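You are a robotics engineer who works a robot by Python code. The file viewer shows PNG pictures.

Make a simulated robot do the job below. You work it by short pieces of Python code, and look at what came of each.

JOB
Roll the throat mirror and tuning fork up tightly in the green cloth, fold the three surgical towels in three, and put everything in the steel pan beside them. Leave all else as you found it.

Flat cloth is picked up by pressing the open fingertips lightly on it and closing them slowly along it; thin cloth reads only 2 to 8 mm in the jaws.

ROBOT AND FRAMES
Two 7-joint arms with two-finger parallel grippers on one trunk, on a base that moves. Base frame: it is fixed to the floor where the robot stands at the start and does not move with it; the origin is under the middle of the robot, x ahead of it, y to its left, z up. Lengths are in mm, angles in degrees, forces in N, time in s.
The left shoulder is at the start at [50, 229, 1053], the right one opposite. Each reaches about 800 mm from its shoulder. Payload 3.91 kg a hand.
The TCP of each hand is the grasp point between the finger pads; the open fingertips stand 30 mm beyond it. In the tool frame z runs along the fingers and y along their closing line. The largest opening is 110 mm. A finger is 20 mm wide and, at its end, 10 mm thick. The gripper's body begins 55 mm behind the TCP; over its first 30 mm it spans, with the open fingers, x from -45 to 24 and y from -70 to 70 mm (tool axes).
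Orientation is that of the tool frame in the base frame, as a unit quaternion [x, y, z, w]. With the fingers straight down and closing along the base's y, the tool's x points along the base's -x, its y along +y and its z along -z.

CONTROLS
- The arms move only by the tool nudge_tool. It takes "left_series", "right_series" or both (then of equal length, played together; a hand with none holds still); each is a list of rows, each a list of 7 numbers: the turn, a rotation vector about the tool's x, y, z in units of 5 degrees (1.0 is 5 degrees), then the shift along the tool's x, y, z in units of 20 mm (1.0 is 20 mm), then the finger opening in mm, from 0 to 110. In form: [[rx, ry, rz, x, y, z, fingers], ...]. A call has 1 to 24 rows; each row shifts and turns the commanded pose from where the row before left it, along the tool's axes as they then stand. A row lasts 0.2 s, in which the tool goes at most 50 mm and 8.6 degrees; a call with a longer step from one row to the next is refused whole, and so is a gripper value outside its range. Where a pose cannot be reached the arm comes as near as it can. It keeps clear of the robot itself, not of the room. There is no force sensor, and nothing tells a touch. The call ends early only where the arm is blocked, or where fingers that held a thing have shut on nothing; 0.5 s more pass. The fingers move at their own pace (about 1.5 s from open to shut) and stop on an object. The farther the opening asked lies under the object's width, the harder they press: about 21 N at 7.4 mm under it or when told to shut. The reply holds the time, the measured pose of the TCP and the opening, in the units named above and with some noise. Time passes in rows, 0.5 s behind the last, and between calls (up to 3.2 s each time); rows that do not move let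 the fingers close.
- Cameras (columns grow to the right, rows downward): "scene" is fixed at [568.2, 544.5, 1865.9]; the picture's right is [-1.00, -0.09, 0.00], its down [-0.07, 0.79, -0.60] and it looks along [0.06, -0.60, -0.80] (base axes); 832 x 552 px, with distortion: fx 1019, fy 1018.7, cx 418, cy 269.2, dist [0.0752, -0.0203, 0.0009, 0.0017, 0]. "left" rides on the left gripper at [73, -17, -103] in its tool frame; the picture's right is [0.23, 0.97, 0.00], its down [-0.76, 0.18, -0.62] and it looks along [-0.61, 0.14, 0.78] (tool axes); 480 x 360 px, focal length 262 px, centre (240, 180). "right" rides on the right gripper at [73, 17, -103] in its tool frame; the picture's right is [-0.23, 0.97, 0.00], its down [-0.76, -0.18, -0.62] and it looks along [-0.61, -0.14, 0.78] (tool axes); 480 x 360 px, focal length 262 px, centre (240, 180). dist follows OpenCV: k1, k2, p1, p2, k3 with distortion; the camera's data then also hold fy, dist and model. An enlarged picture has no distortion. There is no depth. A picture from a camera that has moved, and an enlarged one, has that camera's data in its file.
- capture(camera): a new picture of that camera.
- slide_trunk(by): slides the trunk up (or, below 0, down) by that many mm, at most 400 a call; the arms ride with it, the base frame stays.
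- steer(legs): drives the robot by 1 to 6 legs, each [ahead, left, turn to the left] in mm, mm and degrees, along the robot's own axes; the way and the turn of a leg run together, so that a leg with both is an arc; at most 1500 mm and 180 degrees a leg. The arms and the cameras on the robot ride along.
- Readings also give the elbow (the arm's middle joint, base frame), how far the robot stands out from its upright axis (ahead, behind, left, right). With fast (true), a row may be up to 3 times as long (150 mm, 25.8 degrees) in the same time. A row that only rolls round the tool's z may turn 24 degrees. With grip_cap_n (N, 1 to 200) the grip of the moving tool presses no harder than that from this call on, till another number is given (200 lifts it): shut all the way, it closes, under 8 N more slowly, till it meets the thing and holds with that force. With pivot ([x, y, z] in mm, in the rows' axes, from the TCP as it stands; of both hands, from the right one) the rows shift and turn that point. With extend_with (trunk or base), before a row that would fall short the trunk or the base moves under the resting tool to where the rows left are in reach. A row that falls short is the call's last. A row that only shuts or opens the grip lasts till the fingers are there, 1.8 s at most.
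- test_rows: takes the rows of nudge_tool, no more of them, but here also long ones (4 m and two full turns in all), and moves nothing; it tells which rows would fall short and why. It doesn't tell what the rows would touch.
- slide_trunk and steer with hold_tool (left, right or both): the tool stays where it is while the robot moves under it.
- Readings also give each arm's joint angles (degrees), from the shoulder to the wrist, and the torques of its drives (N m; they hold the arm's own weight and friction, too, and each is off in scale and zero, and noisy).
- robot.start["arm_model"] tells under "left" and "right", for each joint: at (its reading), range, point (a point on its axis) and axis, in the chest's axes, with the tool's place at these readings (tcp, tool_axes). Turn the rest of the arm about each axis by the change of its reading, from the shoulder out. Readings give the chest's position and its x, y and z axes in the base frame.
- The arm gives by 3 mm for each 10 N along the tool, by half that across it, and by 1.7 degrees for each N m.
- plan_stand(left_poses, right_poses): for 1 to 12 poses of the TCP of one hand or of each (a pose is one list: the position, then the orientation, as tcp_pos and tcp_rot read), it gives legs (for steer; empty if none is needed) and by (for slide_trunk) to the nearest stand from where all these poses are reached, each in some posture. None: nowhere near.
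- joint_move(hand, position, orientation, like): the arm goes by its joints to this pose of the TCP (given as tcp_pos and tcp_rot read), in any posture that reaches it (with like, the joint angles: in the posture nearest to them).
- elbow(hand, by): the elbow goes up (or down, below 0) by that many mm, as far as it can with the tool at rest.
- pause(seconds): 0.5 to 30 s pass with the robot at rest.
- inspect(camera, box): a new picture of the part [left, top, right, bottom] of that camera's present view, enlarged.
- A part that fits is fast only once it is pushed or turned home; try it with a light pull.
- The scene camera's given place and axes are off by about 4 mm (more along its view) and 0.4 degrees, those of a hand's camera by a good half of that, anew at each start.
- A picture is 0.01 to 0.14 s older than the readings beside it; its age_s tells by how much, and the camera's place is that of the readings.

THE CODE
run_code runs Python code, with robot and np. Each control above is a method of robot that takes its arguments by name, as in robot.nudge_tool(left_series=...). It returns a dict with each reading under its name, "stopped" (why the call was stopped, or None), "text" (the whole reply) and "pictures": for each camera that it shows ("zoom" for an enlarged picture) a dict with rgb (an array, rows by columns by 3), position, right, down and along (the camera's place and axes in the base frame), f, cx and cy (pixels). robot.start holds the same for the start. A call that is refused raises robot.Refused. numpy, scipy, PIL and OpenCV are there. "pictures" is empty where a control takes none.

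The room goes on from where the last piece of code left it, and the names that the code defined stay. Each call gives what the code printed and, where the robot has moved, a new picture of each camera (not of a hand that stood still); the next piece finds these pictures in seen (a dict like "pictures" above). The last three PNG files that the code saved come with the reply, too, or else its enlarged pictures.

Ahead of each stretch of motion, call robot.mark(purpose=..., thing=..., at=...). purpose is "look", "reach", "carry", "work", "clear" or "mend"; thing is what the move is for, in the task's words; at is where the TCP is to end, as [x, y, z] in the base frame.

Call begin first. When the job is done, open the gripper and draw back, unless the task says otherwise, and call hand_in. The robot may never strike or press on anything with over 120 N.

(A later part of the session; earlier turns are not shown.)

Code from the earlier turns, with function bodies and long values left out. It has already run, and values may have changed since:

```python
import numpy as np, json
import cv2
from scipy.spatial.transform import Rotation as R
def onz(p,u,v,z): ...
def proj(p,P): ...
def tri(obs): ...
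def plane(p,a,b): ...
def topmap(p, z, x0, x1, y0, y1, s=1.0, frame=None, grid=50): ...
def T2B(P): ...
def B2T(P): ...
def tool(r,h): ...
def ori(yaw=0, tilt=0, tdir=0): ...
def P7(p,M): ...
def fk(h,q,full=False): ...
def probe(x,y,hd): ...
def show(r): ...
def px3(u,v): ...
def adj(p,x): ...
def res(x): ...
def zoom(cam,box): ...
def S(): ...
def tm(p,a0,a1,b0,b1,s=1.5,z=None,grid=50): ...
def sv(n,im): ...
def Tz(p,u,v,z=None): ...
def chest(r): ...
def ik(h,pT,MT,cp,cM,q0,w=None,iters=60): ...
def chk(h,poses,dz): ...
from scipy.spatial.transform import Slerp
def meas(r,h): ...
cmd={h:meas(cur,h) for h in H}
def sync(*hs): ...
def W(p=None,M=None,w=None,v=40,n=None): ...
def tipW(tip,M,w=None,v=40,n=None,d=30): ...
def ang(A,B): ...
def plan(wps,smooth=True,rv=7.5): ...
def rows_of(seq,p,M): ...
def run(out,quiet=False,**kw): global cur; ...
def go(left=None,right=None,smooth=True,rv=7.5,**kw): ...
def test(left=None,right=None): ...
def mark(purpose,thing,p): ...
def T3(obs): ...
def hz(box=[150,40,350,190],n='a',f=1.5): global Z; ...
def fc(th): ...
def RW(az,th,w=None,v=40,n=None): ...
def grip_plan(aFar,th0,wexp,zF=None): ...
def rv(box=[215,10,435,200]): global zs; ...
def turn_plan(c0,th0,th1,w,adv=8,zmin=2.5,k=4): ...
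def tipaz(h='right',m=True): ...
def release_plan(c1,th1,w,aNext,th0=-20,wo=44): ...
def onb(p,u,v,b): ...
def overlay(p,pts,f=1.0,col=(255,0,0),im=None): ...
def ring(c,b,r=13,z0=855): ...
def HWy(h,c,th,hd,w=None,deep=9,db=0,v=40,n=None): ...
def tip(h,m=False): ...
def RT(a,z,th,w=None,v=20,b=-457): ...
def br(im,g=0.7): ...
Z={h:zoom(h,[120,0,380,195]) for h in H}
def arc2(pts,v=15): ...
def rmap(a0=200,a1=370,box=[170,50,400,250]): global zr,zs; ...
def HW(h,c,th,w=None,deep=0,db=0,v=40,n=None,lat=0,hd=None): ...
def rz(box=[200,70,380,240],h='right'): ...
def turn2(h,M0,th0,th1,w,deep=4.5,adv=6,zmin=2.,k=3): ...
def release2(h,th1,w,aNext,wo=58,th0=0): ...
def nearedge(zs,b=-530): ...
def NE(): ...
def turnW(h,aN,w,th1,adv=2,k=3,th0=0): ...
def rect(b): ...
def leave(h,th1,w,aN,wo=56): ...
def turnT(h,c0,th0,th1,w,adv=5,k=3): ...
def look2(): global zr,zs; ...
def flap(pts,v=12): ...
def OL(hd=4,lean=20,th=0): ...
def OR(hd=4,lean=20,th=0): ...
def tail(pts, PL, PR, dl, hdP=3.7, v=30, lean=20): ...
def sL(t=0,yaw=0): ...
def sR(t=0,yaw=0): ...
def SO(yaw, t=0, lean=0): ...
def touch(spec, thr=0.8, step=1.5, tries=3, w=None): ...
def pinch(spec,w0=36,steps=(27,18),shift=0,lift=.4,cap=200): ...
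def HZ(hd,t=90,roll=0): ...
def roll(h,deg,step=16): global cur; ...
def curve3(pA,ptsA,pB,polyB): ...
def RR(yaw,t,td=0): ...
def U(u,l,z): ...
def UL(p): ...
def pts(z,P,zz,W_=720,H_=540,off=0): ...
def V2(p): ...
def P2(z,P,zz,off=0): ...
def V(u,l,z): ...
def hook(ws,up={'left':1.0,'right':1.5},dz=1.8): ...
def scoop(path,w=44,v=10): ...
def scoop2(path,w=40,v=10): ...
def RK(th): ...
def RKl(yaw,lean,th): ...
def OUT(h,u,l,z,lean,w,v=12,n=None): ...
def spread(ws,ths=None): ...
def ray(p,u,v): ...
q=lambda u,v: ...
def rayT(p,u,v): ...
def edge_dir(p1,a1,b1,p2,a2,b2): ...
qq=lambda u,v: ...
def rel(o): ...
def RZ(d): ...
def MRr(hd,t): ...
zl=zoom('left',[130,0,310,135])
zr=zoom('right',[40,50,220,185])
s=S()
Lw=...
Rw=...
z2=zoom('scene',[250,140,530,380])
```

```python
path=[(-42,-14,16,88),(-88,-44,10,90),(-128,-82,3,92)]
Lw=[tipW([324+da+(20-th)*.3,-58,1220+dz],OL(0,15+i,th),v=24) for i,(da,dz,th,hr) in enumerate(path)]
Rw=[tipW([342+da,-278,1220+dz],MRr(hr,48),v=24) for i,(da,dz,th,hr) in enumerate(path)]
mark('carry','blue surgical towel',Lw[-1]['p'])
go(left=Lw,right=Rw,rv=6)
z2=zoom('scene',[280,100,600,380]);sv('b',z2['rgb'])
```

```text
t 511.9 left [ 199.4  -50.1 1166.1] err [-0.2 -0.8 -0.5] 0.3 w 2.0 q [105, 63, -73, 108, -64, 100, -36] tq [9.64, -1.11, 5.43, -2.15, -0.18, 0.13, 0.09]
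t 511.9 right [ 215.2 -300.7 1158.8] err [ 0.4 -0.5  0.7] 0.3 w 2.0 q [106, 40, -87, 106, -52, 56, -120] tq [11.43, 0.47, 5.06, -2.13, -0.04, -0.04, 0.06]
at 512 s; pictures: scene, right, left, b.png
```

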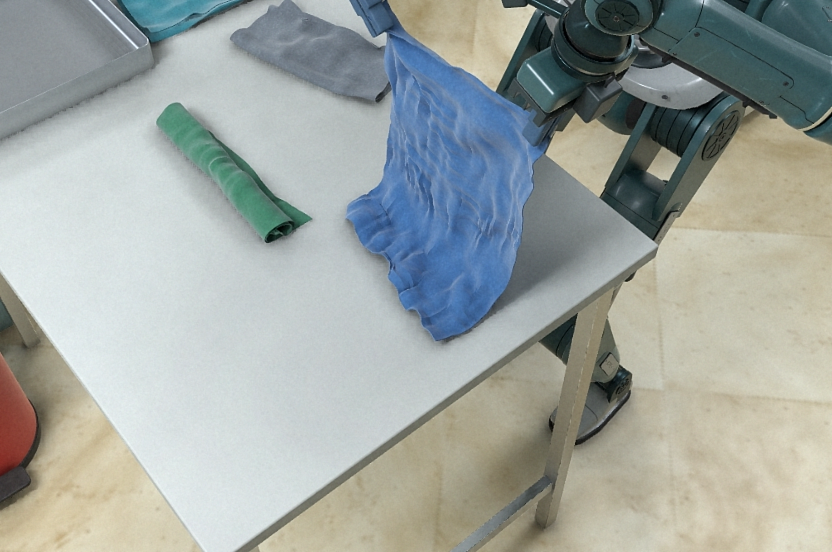

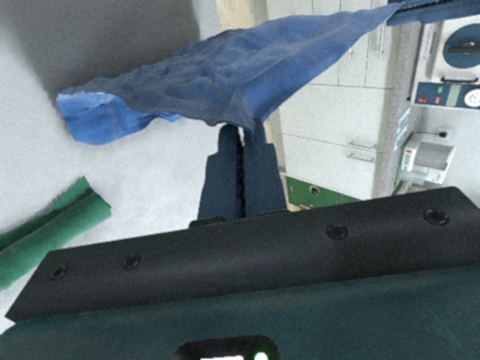

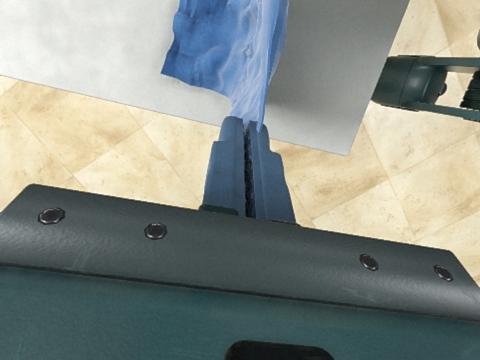

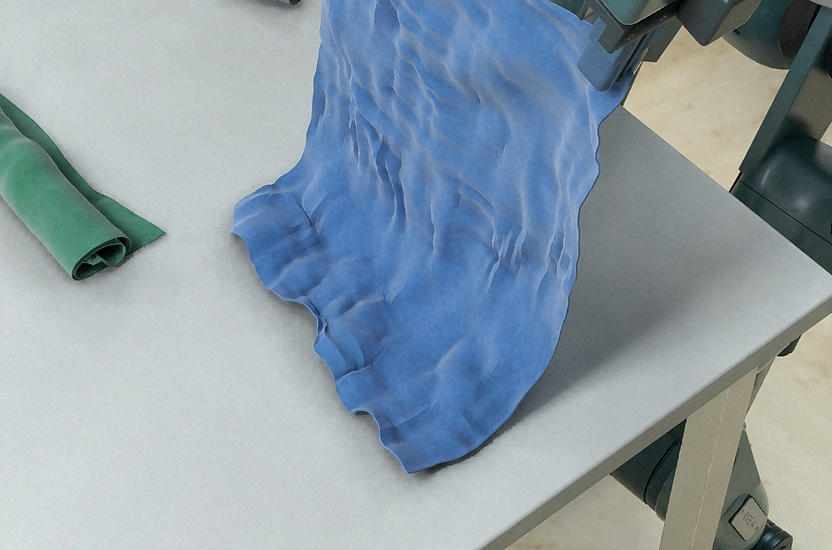

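```python
print([Tz(z2,u,v,858)[:2].round().tolist() for u,v in [(232,232),(275,293),(315,348),(348,410),(408,473),(480,440),(275,185),(300,165)]])
print(tip('left'),tip('right'))
```

```text
[[277.0, -293.0], [288.0, -234.0], [296.0, -182.0], [311.0, -132.0], [313.0, -73.0], [263.0, -63.0], [230.0, -307.0], [206.0, -310.0]]
[ 201.1  -58.  1138. ] [ 214. -278. 1138.]
at 512 s; pictures: none, as the robot has not moved
```

```python
Lw=[tipW([135,-54,1062],OL(-4,19,-10),v=26),tipW([82,-50,1002],OL(-6,20,-20),v=24),tipW([54,-48,962],OL(-7,20,-27),v=18)]
Rw=[tipW([135,-273,1062],MRr(100,46),v=26),tipW([70,-269,1002],MRr(109,44),v=24),tipW([36,-267,962],MRr(114,42),v=18)]
L2=[tipW([72,-50,945],OL(-7,18,-28),v=16),tipW([118,-54,908],OL(-7,14,-30),v=18),tipW([160,-58,868],OL(-7,10,-33),v=16)]
R2=[tipW([54,-269,945],MRr(108,40),v=16),tipW([98,-273,910],MRr(98,37),v=18),tipW([138,-277,873],MRr(88,35),v=16)]
test(Lw+L2,Rw+R2)
mark('work','blue surgical towel',Lw[-1]['p'])
go(left=Lw,right=Rw,rv=6)
z2=zoom('scene',[310,60,660,360]);sv('b',z2['rgb'])
```

```text
every row is in reach
t 516.1 left [ 67.9 -39.9 986.1] err [-0.1 -0.5 -1. ] 0.6 w 2.0 q [83, 76, -86, 126, -60, 93, -42] tq [7.32, 1.49, 5.25, -0.26, -0.1, 0.48, 0.08]
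t 516.1 right [  45.3 -285.5  985.2] err [ 1.1 -0.2  0.9] 0.1 w 2.2 q [94, 38, -103, 134, -76, 41, -118] tq [9.19, -0.09, 3.49, 0.82, 0.17, 0.41, -0.01]
at 516 s; pictures: scene, right, left, b.png
```

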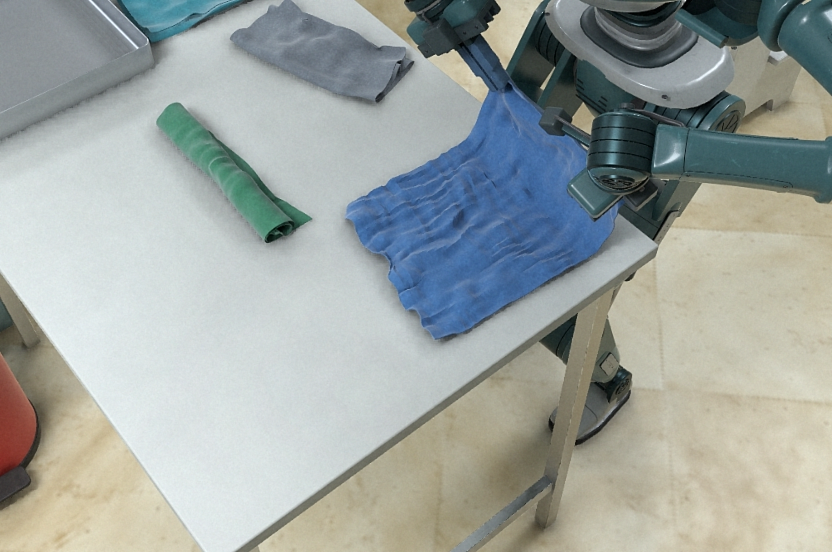

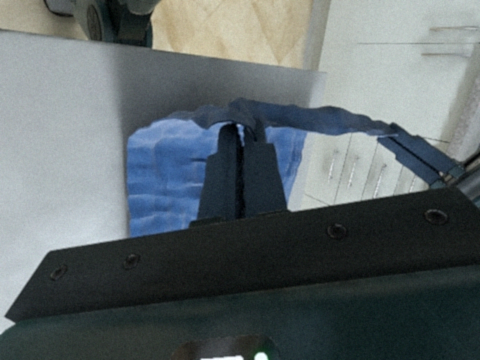

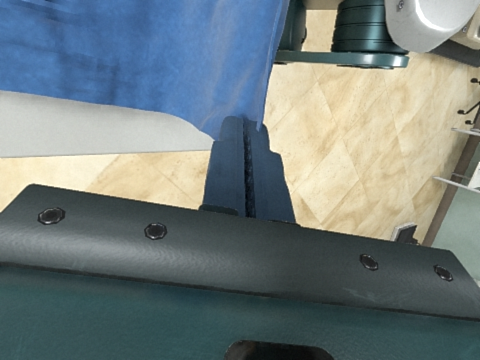

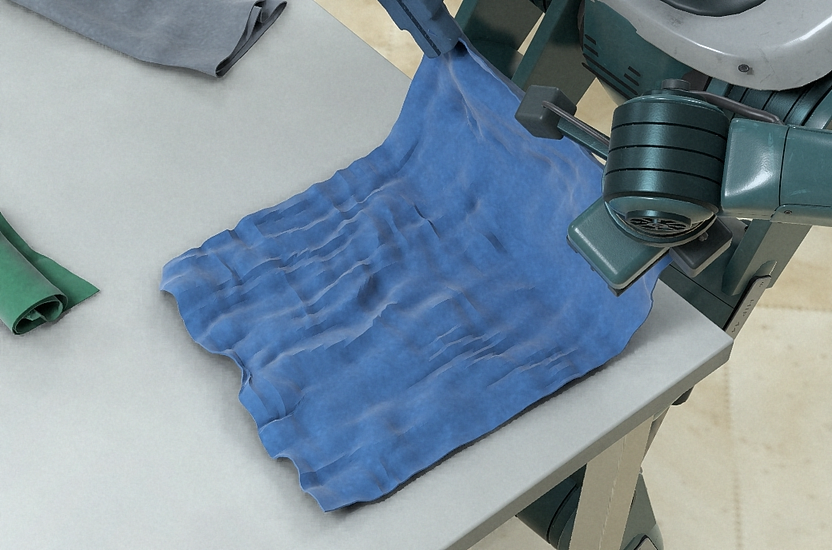

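```python
print([Tz(z2,u,v,858)[:2].round().tolist() for u,v in [(161,289),(243,218),(385,142),(325,511),(480,440),(620,353)]])
mark('work','blue surgical towel',L2[-1]['p'])
go(left=L2,right=R2,rv=6)
z2=zoom('scene',[310,90,640,360]);sv('b',z2['rgb'])
hz([100,20,380,230])
```

```text
[[278.0, -293.0], [190.0, -309.0], [59.0, -301.0], [312.0, -75.0], [196.0, -52.0], [71.0, -44.0]]
t 518.5 left [176.8 -56.4 892. ] err [ 0.2 -1.6 -0.8] 0.3 w 2.0 q [79, 50, -95, 94, -70, 96, -50] tq [12.22, 1.34, 5.76, -0.13, 0.11, 0.35, 0.07]
t 518.5 right [ 138.4 -295.5  897.5] err [ 1.  -1.3 -0.1] 0.3 w 2.0 q [90, 35, -114, 123, -105, 35, -88] tq [10.21, 0.75, 4.14, 1.43, -0.25, -0.23, 0.16]
at 519 s; pictures: scene, right, left, b.png, a.png
```

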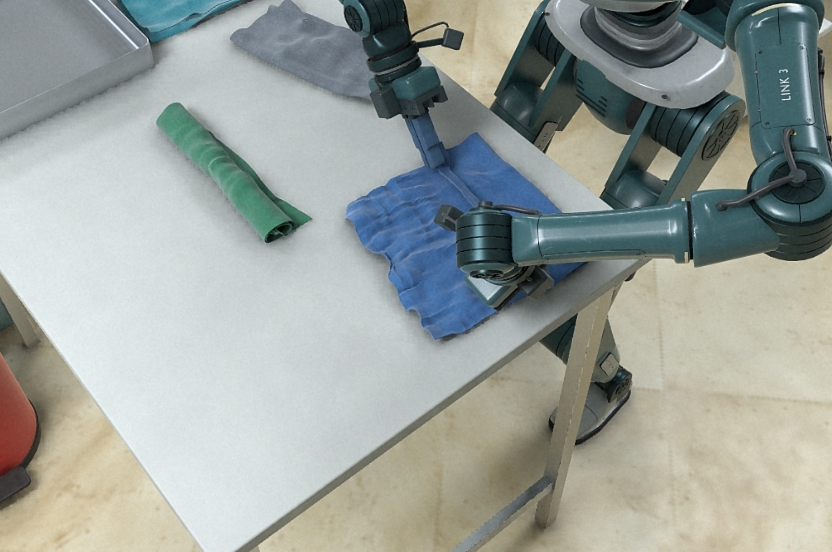

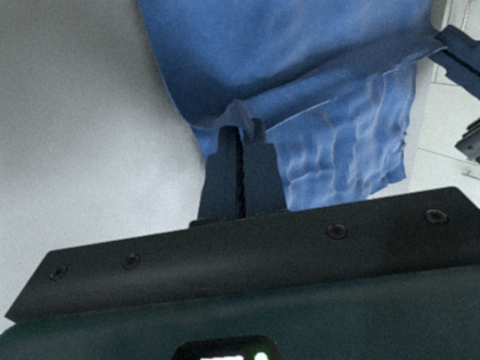

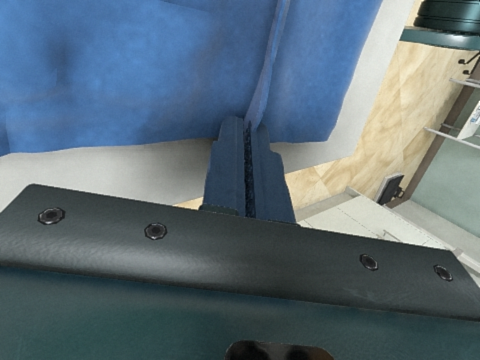

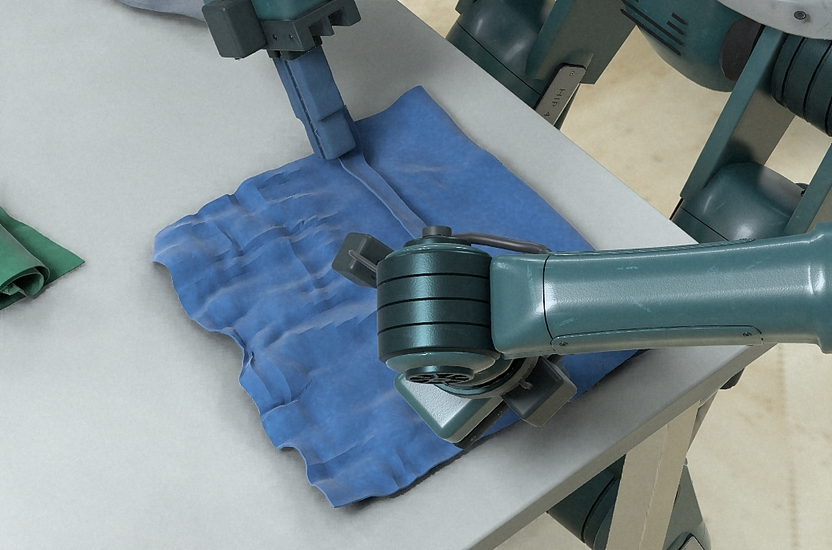

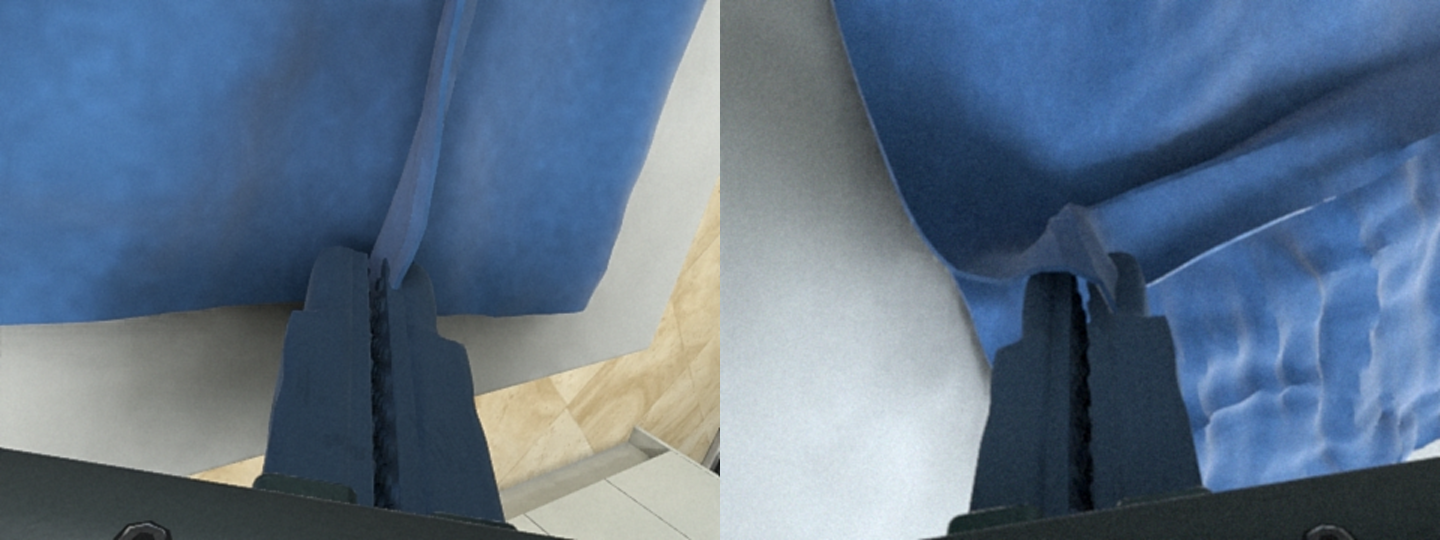

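```python
print('scene fold',[Tz(z2,u,v,861)[:2].round().tolist() for u,v in [(420,86),(500,160),(595,248)]],'edge',[Tz(z2,u,v,868)[:2].round().tolist() for u,v in [(340,162),(380,195),(410,232)]],'far',[Tz(z2,u,v,858)[:2].round().tolist() for u,v in [(153,261),(333,506)]])
print('left fold',[Tz(Z['left'],u/1.5,v/1.5,860)[:2].round().tolist() for u,v in [(585,311),(625,205),(700,10),(300,308),(5,325)]])
```

```text
scene fold [[44.0, -298.0], [50.0, -213.0], [57.0, -118.0]] edge [[137.0, -275.0], [136.0, -236.0], [142.0, -200.0]] far [[278.0, -293.0], [312.0, -77.0]]
left fold [[64.0, -39.0], [61.0, -73.0], [56.0, -124.0], [171.0, -56.0], [231.0, -62.0]]
at 519 s; pictures: none, as the robot has not moved
```

```python
h2=-9;n2=np.array([np.cos(np.radians(h2)),np.sin(np.radians(h2)),0]);t2=np.array([-n2[1],n2[0],0])
ML=OL(h2,16);MR=OR(h2,16)
cL=np.array([285,-104,853.]);cR=np.array([257,-256,857.])
tl,tr=tip('left'),tip('right');Ml,Mr=cmd['left'][1],cmd['right'][1]
Lw=[tipW(tl+[2,0,3],Ml,20,n=2),W(n=1),tipW(tl+[24,4,26],Ml,20,v=14),tipW([235,-75,912],OL(h2,14,-14),38,v=25),tipW(cL+[0,0,30],ML,38,v=20)]
Rw=[tipW(tr+[0,0,2],Mr,20,n=2),W(n=1),tipW(tr+[4,-22,28],Mr,20,v=14),tipW([205,-290,915],Slerp([0,1],R.from_matrix([Mr,MR]))(.55).as_matrix(),38,v=25),tipW(cR+[0,0,30],MR,38,v=20)]
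test(Lw,Rw)
mark('clear','blue surgical towel',Lw[2]['p'])
go(left=Lw[:3],right=Rw[:3])
mark('reach','blue surgical towel',Lw[-1]['p'])
go(left=Lw[3:],right=Rw[3:],rv=8.3)
z2=zoom('scene',[310,90,640,360]);sv('b',z2['rgb'])
hz([120,0,400,210])
```

```text
every row is in reach
t 521.0 left [200.1 -51.3 917.6] err [-0.5 -0.5 -1.2] 0.3 w 20.0 q [81, 48, -94, 89, -68, 100, -52] tq [12.81, 0.39, 6.05, 0.38, 0.45, 0.19, 0.12]
t 521.0 right [ 142.1 -317.4  925.4] err [ 0.7 -1.2 -0.2] 0.4 w 20.0 q [94, 40, -112, 126, -96, 38, -94] tq [10.16, -0.63, 4.56, 0.54, -0.2, -0.51, 0.1]
t 524.2 left [286.2 -97.2 911.3] err [-0.1 -1.3 -0.5] 0.6 w 38.0 q [80, 48, -89, 93, -83, 75, -56] tq [13.04, 0.43, 6.53, 0.72, 0.18, -0.34, 0.11]
t 524.2 right [ 255.1 -264.5  916. ] err [-0.7 -0.4  0.2] 0.4 w 38.0 q [94, 16, -107, 92, -85, 58, -7] tq [13.9, 0.35, 5.08, -0.41, -0.26, -0.27, 0.04]
at 524 s; pictures: scene, right, left, b.png, a.png
```

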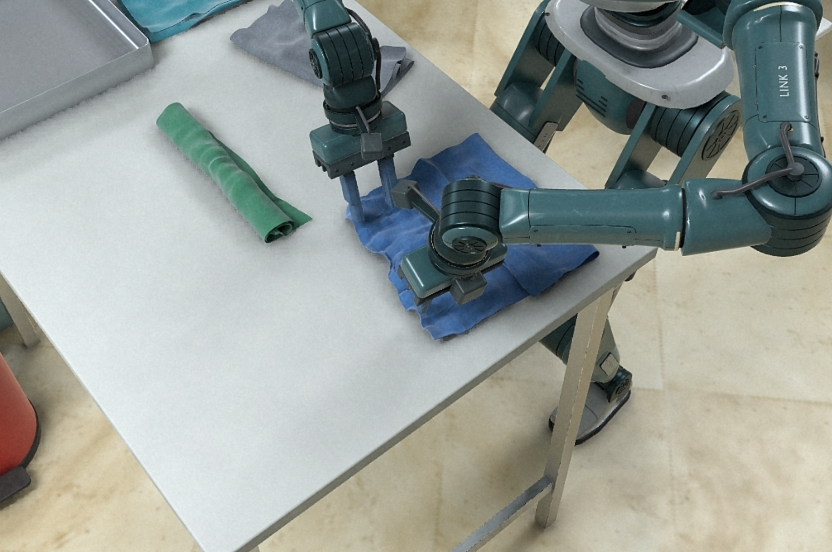

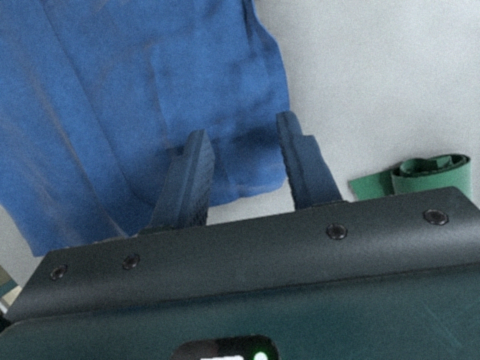

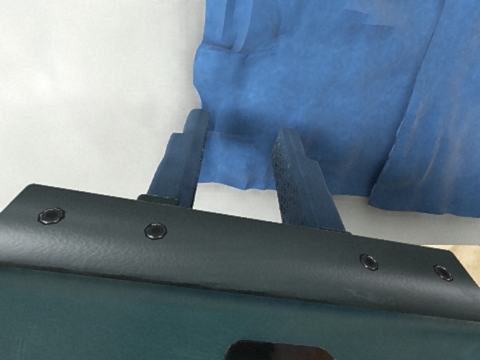

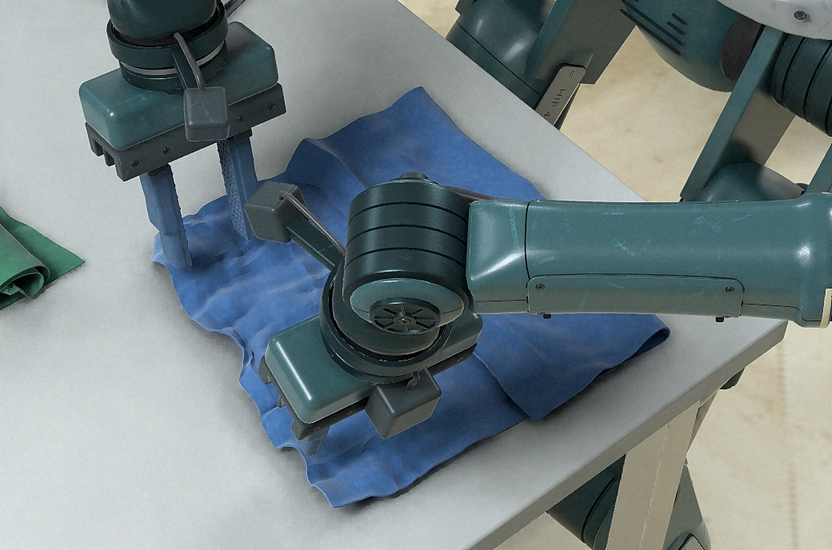

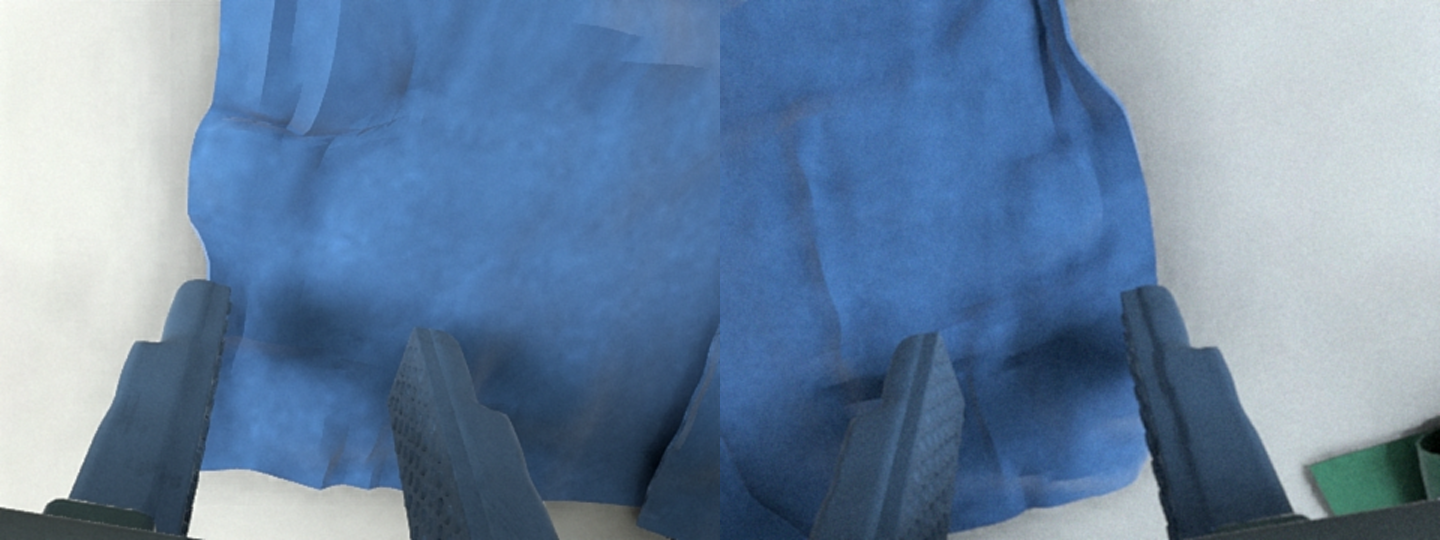

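```python
print('L far',P2(Z['left'],[(220,5),(214,100),(190,160),(190,212),(208,270)],857),'side',P2(Z['left'],[(205,470),(325,488),(630,503)],855),'flap',P2(Z['left'],[(715,335),(645,520)],859),'tip',V2(tip('left',1)))
print('R far',P2(Z['right'],[(1065,20),(1125,110),(1150,210),(1157,280),(1150,455)],859,720),'side',P2(Z['right'],[(1135,483),(960,528)],859,720),'tip',V2(tip('right',1)))
print('scene',[V2(Tz(z2,u,v,859)) for u,v in [(420,86),(668,330),(305,138),(540,420),(153,261),(195,325),(240,380),(275,445),(333,506)]])
```

```text
L far [(330.3, -125.1), (328.7, -106.8), (332.2, -93.3), (330.5, -82.0), (324.3, -69.6)] side [(316.8, -15.2), (282.1, -15.9), (190.2, -27.6)] flap [(189.7, -80.5), (186.2, -24.6)] tip (297.7, -59.5)
R far [(313.6, -146.6), (323.5, -167.1), (325.8, -189.7), (324.9, -206.5), (315.9, -253.5)] side [(310.5, -261.2), (257.2, -265.7)] tip (293.4, -213.2)
scene [(89.3, -289.2), (73.9, -30.8), (182.0, -287.8), (181.8, -15.0), (320.8, -245.1), (323.4, -185.6), (320.9, -134.0), (327.4, -81.2), (320.7, -26.3)]
at 524 s; pictures: none, as the robot has not moved
```

```python
spec={'left':[list(V(296,-52,853.5)),ML,n2],'right':[list(V(296,-222,857)),MR,n2]}
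mark('reach','blue surgical towel',np.array(spec['left'][0])-30*ML[:,2])
ok=touch(spec,thr=1.6,w=38)
hz([140,20,360,185])
```

```text
give {'left': np.float64(1.7), 'right': np.float64(1.0)} {'left': np.float64(853.5), 'right': np.float64(857.0)}
give {'left': np.float64(1.7), 'right': np.float64(1.8)} {'left': np.float64(853.5), 'right': np.float64(856.0)}
at 526 s; pictures: scene, right, left, a.png
```

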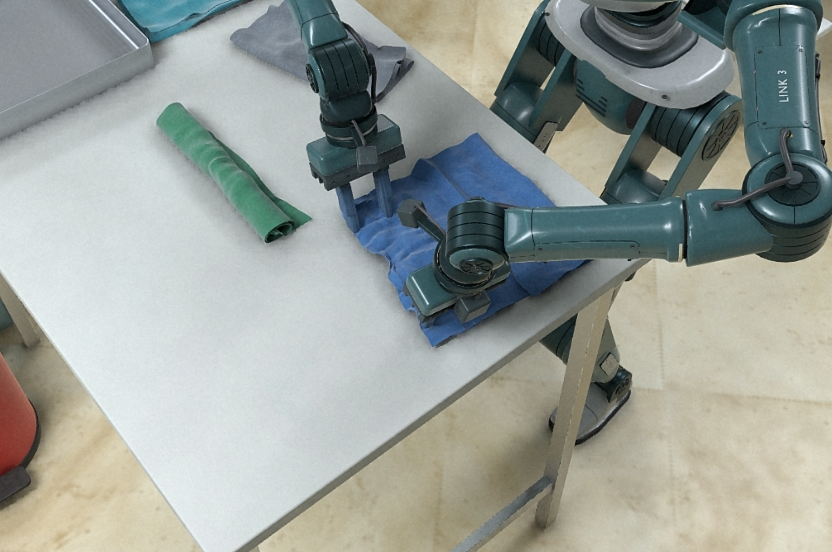

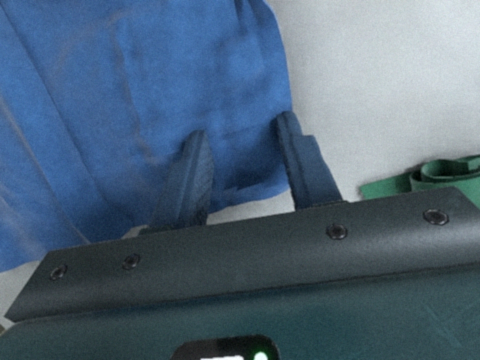

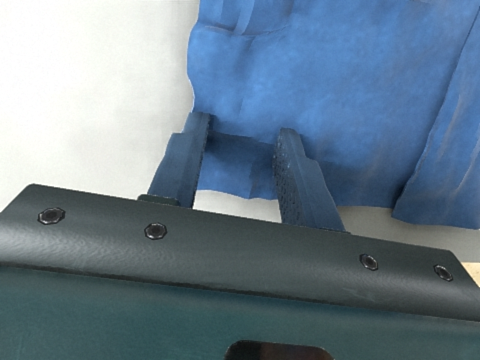

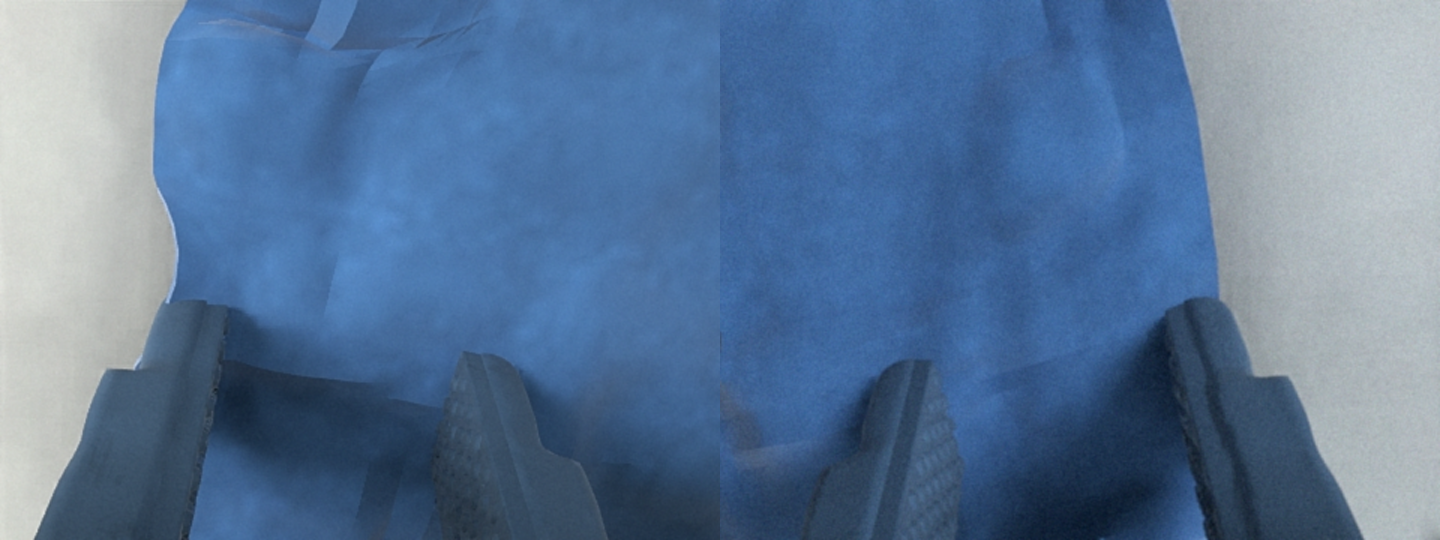

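```python
pinch(spec,w0=38,steps=(28,18),shift=0,lift=.5)
hz([140,20,360,185])
z2=zoom('scene',[310,90,640,360]);sv('b',z2['rgb'])
```

```text
t 536.5 left [285.  -90.8 884.4] err [-0.6 -1.3  1.6] 0.7 w 2.3 q [77, 49, -90, 92, -85, 71, -58] tq [11.41, 0.51, 4.99, 0.39, -0.02, -0.04, 0.14]
t 536.5 right [ 256.  -274.5  886.8] err [-0.4 -0.8  1.5] 0.5 w 2.5 q [92, 17, -110, 92, -87, 54, -7] tq [11.74, -0.04, 3.84, -0.09, -0.19, 0.09, 0.07]
at 537 s; pictures: scene, right, left, a.png, b.png
```

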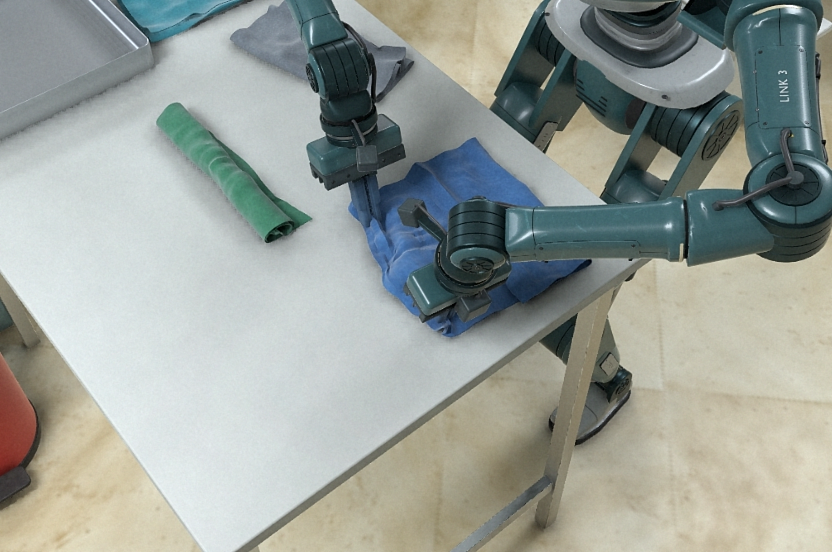

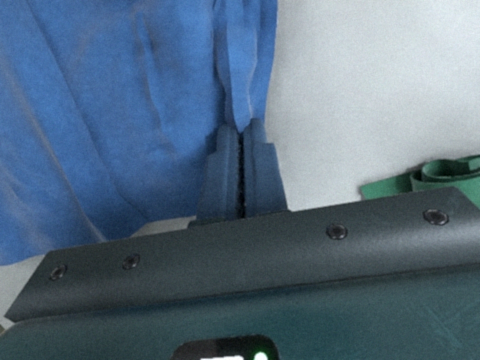

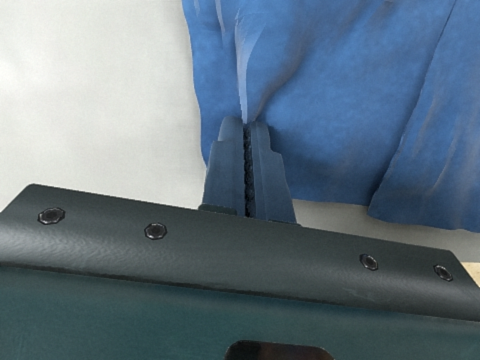

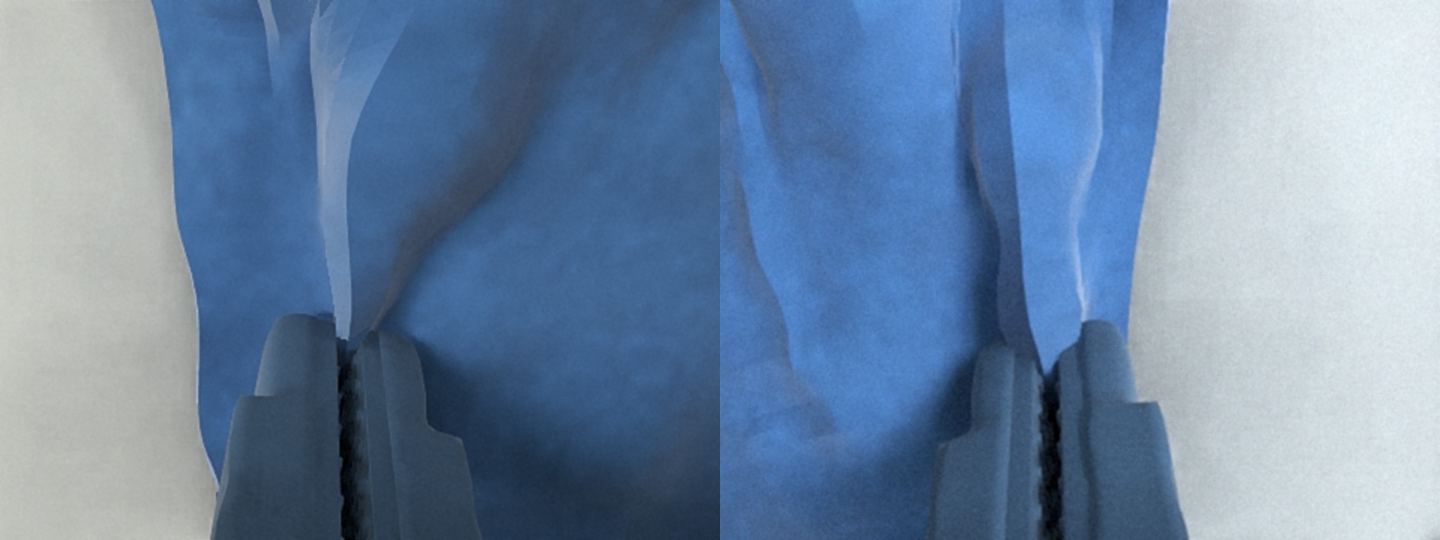

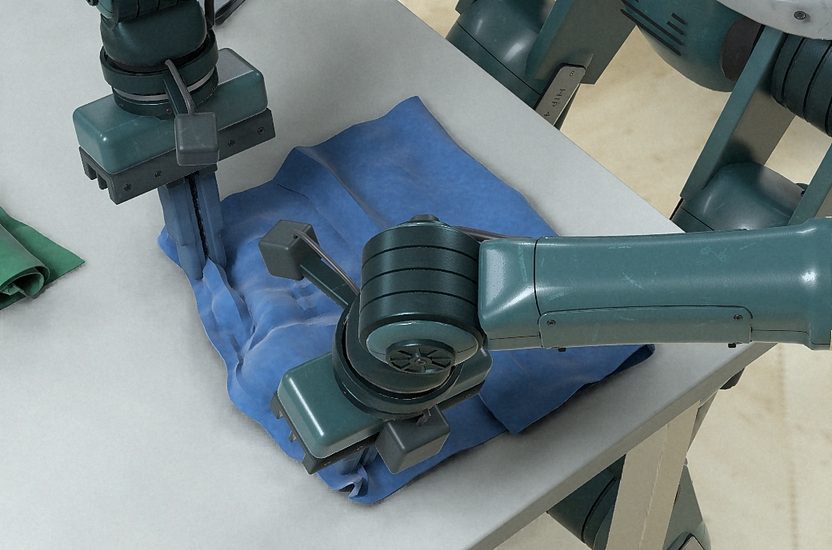

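```python
pp=[V2(Tz(z2,u,v,859)) for u,v in [(416,97),(653,347),(292,148),(515,435)]];print(pp)
uL0,lL=V2(tip('left'));uR0,lR=V2(tip('right'))
# material beyond the near finger: ~50 mm; hem should end ~6 mm short of the first fold
fL=pp[1][0]+2;fR=pp[0][0]+2
eL=fL+6+50;eR=fR+4+46
print('fold lines',(uL0+eL)/2,(uR0+eR)/2,'ends',eL,eR)
arc=[(0.10,26,0),(0.28,52,2),(0.5,63,5),(0.73,55,8),(0.91,35,10),(1.0,18,10)]
Lw=[tipW(V(uL0+(eL-uL0)*f,lL-6*f,853+z),OL(h2,16,th),v=18) for f,z,th in arc]
Rw=[tipW(V(uR0+(eR-uR0)*f,lR-8*f,856+z),OR(h2,16,th),v=18) for f,z,th in arc]
test(Lw,Rw)
```

```text
[(97.4, -281.8), (90.0, -24.8), (194.1, -284.4), (200.9, -13.6)]
fold lines 222.0 222.7 ends 148.0 149.4
every row is in reach
at 537 s; pictures: scene
```

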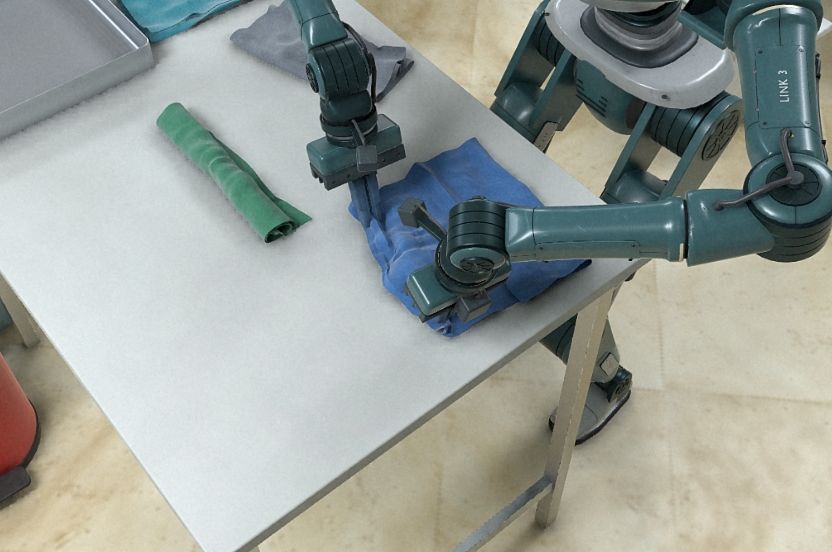

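```python
eL,eR=143,146
Lw=[tipW(V(uL0+(eL-uL0)*f,lL-4*f,853+z),OL(h2,16,th),v=18) for f,z,th in arc]
Rw=[tipW(V(uR0+(eR-uR0)*f,lR-8*f,856+z),OR(h2,16,th),v=18) for f,z,th in arc]
mark('work','blue surgical towel',Lw[-1]['p'])
go(left=Lw,right=Rw)
hz([120,0,400,210])
z2=zoom('scene',[380,100,640,330]);sv('b',z2['rgb'])
```

```text
t 540.1 left [128.2 -69.5 898.3] err [-0.6 -0.8 -1.1] 0.4 w 2.2 q [72, 77, -91, 135, -103, 61, -42] tq [7.54, 1.62, 5.21, 1.04, 0.12, -0.39, 0.08]
t 540.1 right [ 101.7 -258.5  902.3] err [-0.3 -1.1 -0.1] 0.2 w 2.5 q [99, 11, -115, 126, -116, 59, 41] tq [10.01, 0.24, 4.2, 0.27, -0.59, 0.02, 0.13]
at 540 s; pictures: scene, right, left, a.png, b.png
```

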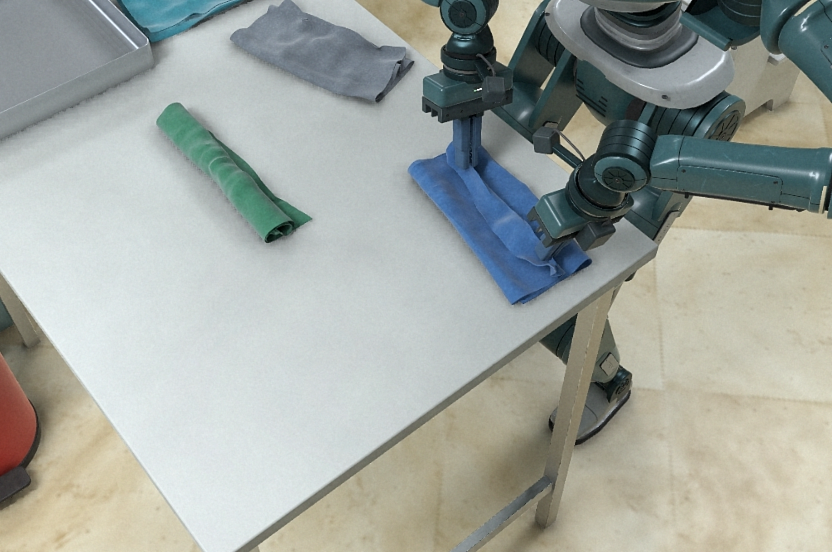

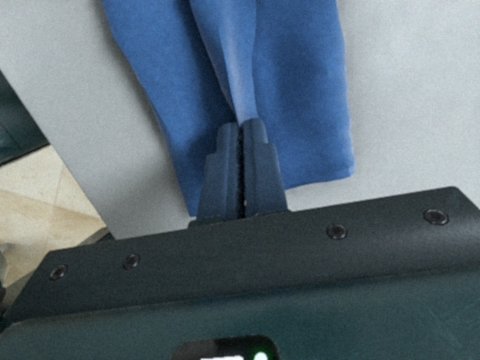

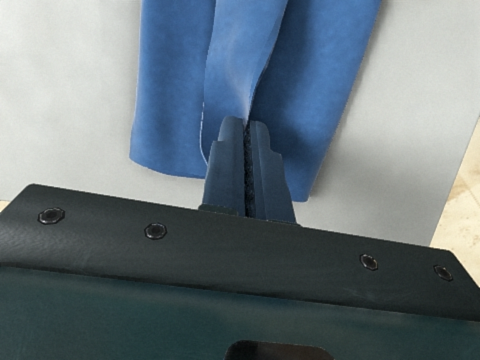

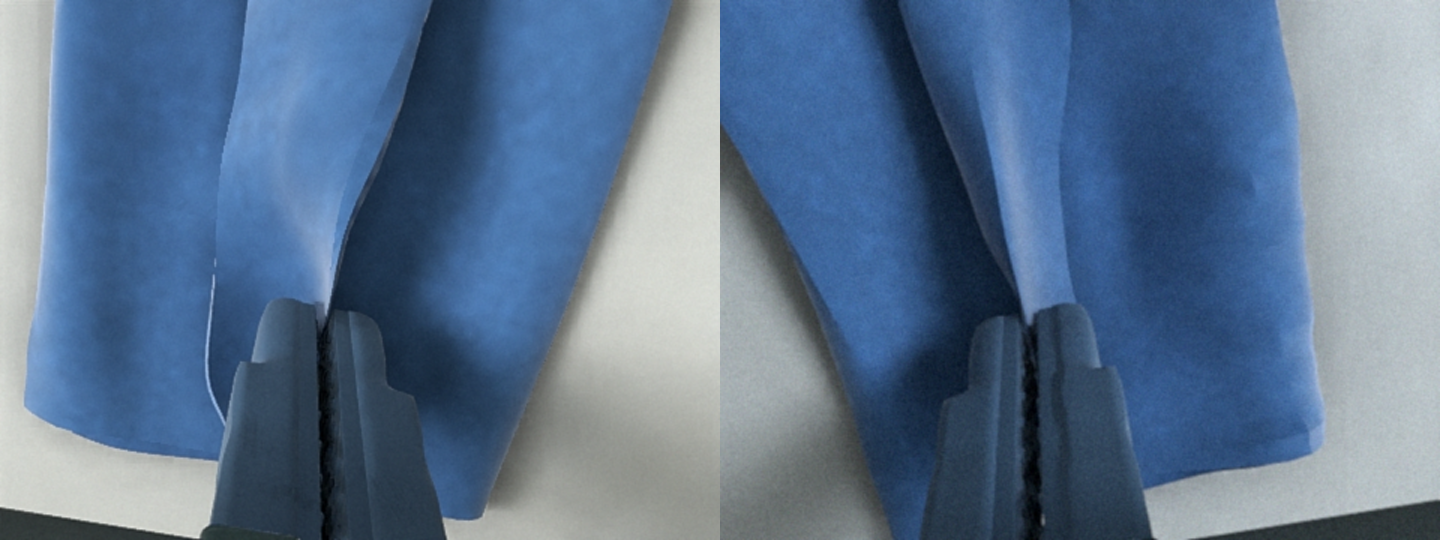

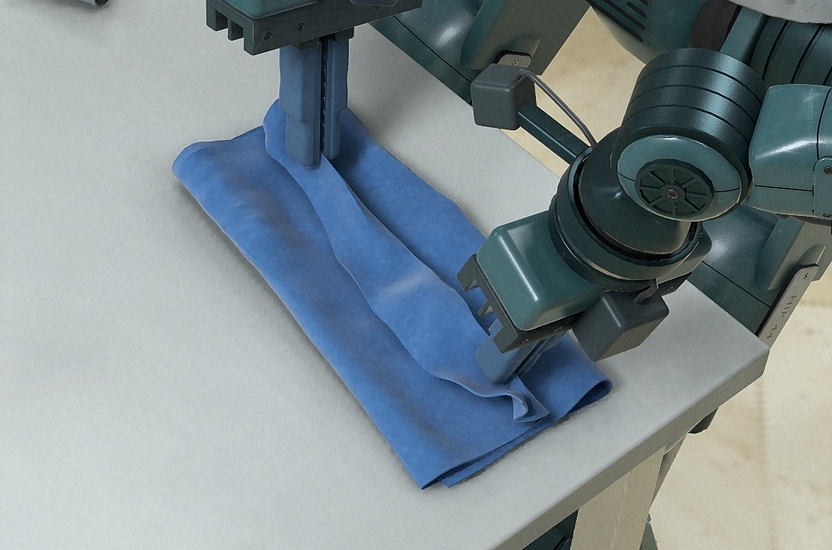

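```python
lL2,lR2=V2(tip('left'))[1],V2(tip('right'))[1]
mark('work','blue surgical towel',V(192,lL2-10,912))
go(left=[tipW(V(eL,lL2,872),OL(h2,16,9),16,n=2),tipW(V(eL+4,lL2,893),OL(h2,17,5),16,v=14),tipW(V(191,lL2-14,889),OL(h2,18,-1.5),8,v=18)],
   right=[tipW(V(eR,lR2,875),OR(h2,16,9),16,n=2),tipW(V(eR+4,lR2,896),OR(h2,17,5),16,v=14),tipW(V(190,lR2+12,892),OR(h2,18,-1.5),8,v=18)])
hz([120,0,400,210])
z2=zoom('scene',[380,100,640,330]);sv('b',z2['rgb'])
```

```text
t 542.0 left [179.3 -90.5 916.7] err [-0.6 -0.5 -0.8] 0.4 w 8.5 q [79, 63, -90, 118, -85, 72, -46] tq [9.6, 0.69, 5.81, 1.02, 0.12, -0.47, 0.15]
t 542.0 right [ 153.  -254.8  920.4] err [ 0.2 -0.5 -0.1] 0.2 w 8.8 q [98, 18, -110, 114, -93, 53, 15] tq [11.09, 0.64, 5.18, 0.1, -0.27, -0.27, 0.02]
at 542 s; pictures: scene, right, left, a.png, b.png
```

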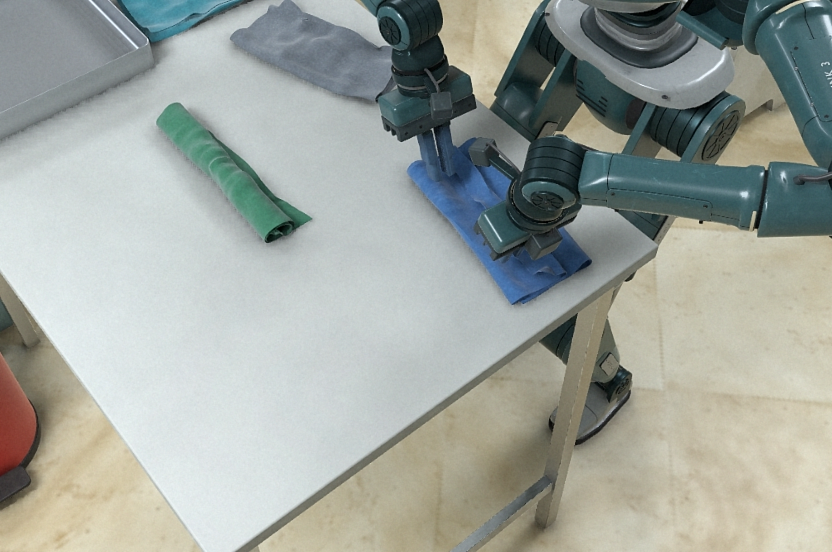

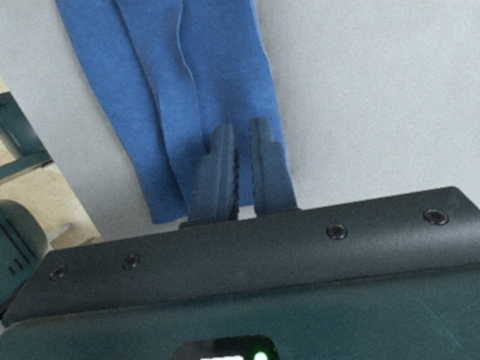

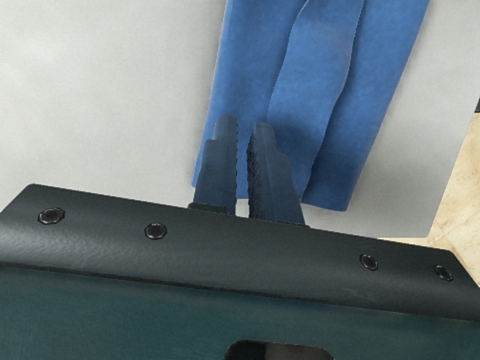

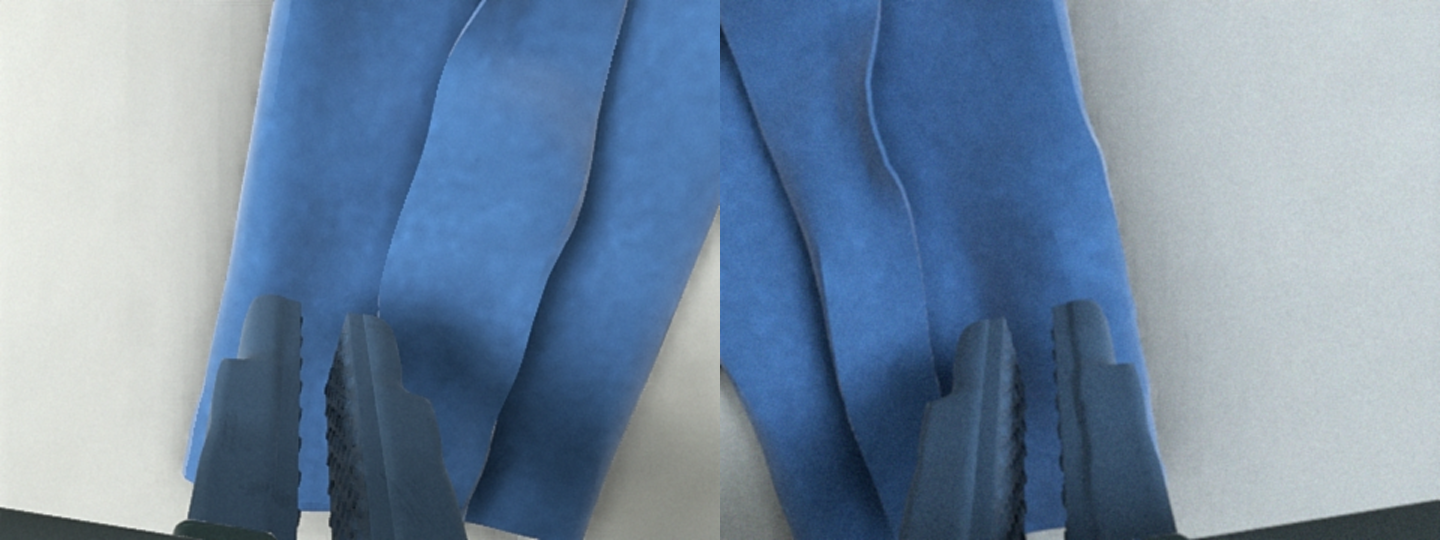

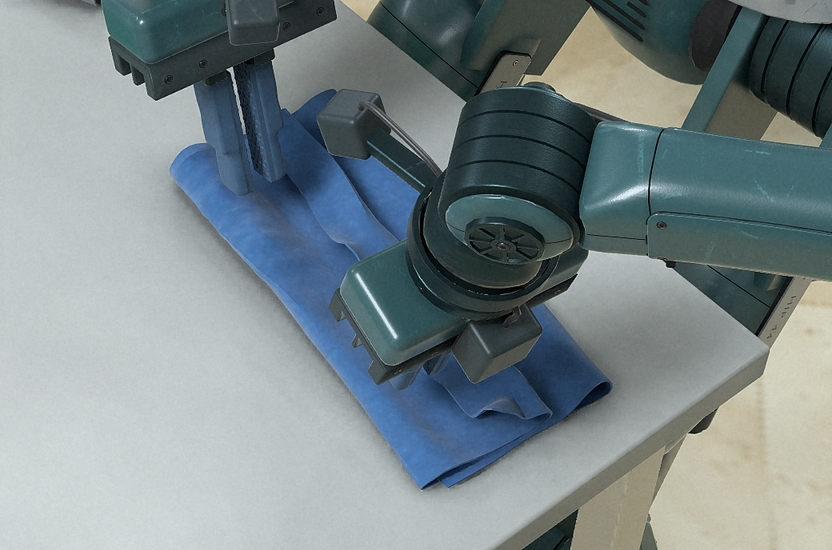

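```python
print('L edge',P2(Z['left'],[(485,2),(440,75),(410,195),(379,300)],864),'crest',P2(Z['left'],[(625,5),(583,205),(520,360),(470,515)],866),'far',P2(Z['left'],[(272,5),(230,270),(185,472)],861),'near',P2(Z['left'],[(716,210),(590,535)],858),'tip',V2(tip('left',1)))
print('R edge',P2(Z['right'],[(880,5),(870,90),(905,195),(940,390)],868,720),'crest',P2(Z['right'],[(722,30),(805,230),(845,410),(890,530)],868,720),'far',P2(Z['right'],[(1063,5),(1105,165),(1165,475)],864,720),'near',P2(Z['right'],[(722,365),(790,535)],862,720),'tip',V2(tip('right',1)))
print([V2(Tz(z2,u,v,864)) for u,v in [(470,416),(500,412),(530,420),(552,415),(422,488),(611,383),(170,168)]])
```

```text
L edge [(165.7, -151.7), (171.7, -135.6), (171.7, -109.2), (173.0, -83.4)] crest [(134.5, -158.2), (128.9, -116.2), (132.2, -76.0), (132.1, -29.9)] far [(212.0, -140.6), (211.3, -82.7), (214.1, -27.0)] near [(88.7, -123.7), (88.2, -26.6)] tip (190.4, -70.8)
R edge [(170.3, -138.3), (163.0, -153.7), (164.6, -177.3), (160.1, -226.1)] crest [(132.8, -134.1), (137.3, -179.5), (132.4, -226.4), (134.1, -264.1)] far [(209.7, -147.2), (213.0, -181.3), (215.0, -262.8)] near [(98.7, -208.2), (99.6, -262.9)] tip (190.3, -218.4)
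[(168.1, -42.3), (153.3, -36.4), (143.0, -24.1), (131.4, -20.9), (215.2, -17.1), (92.5, -22.1), (211.8, -273.1)]
at 542 s; pictures: none, as the robot has not moved
```

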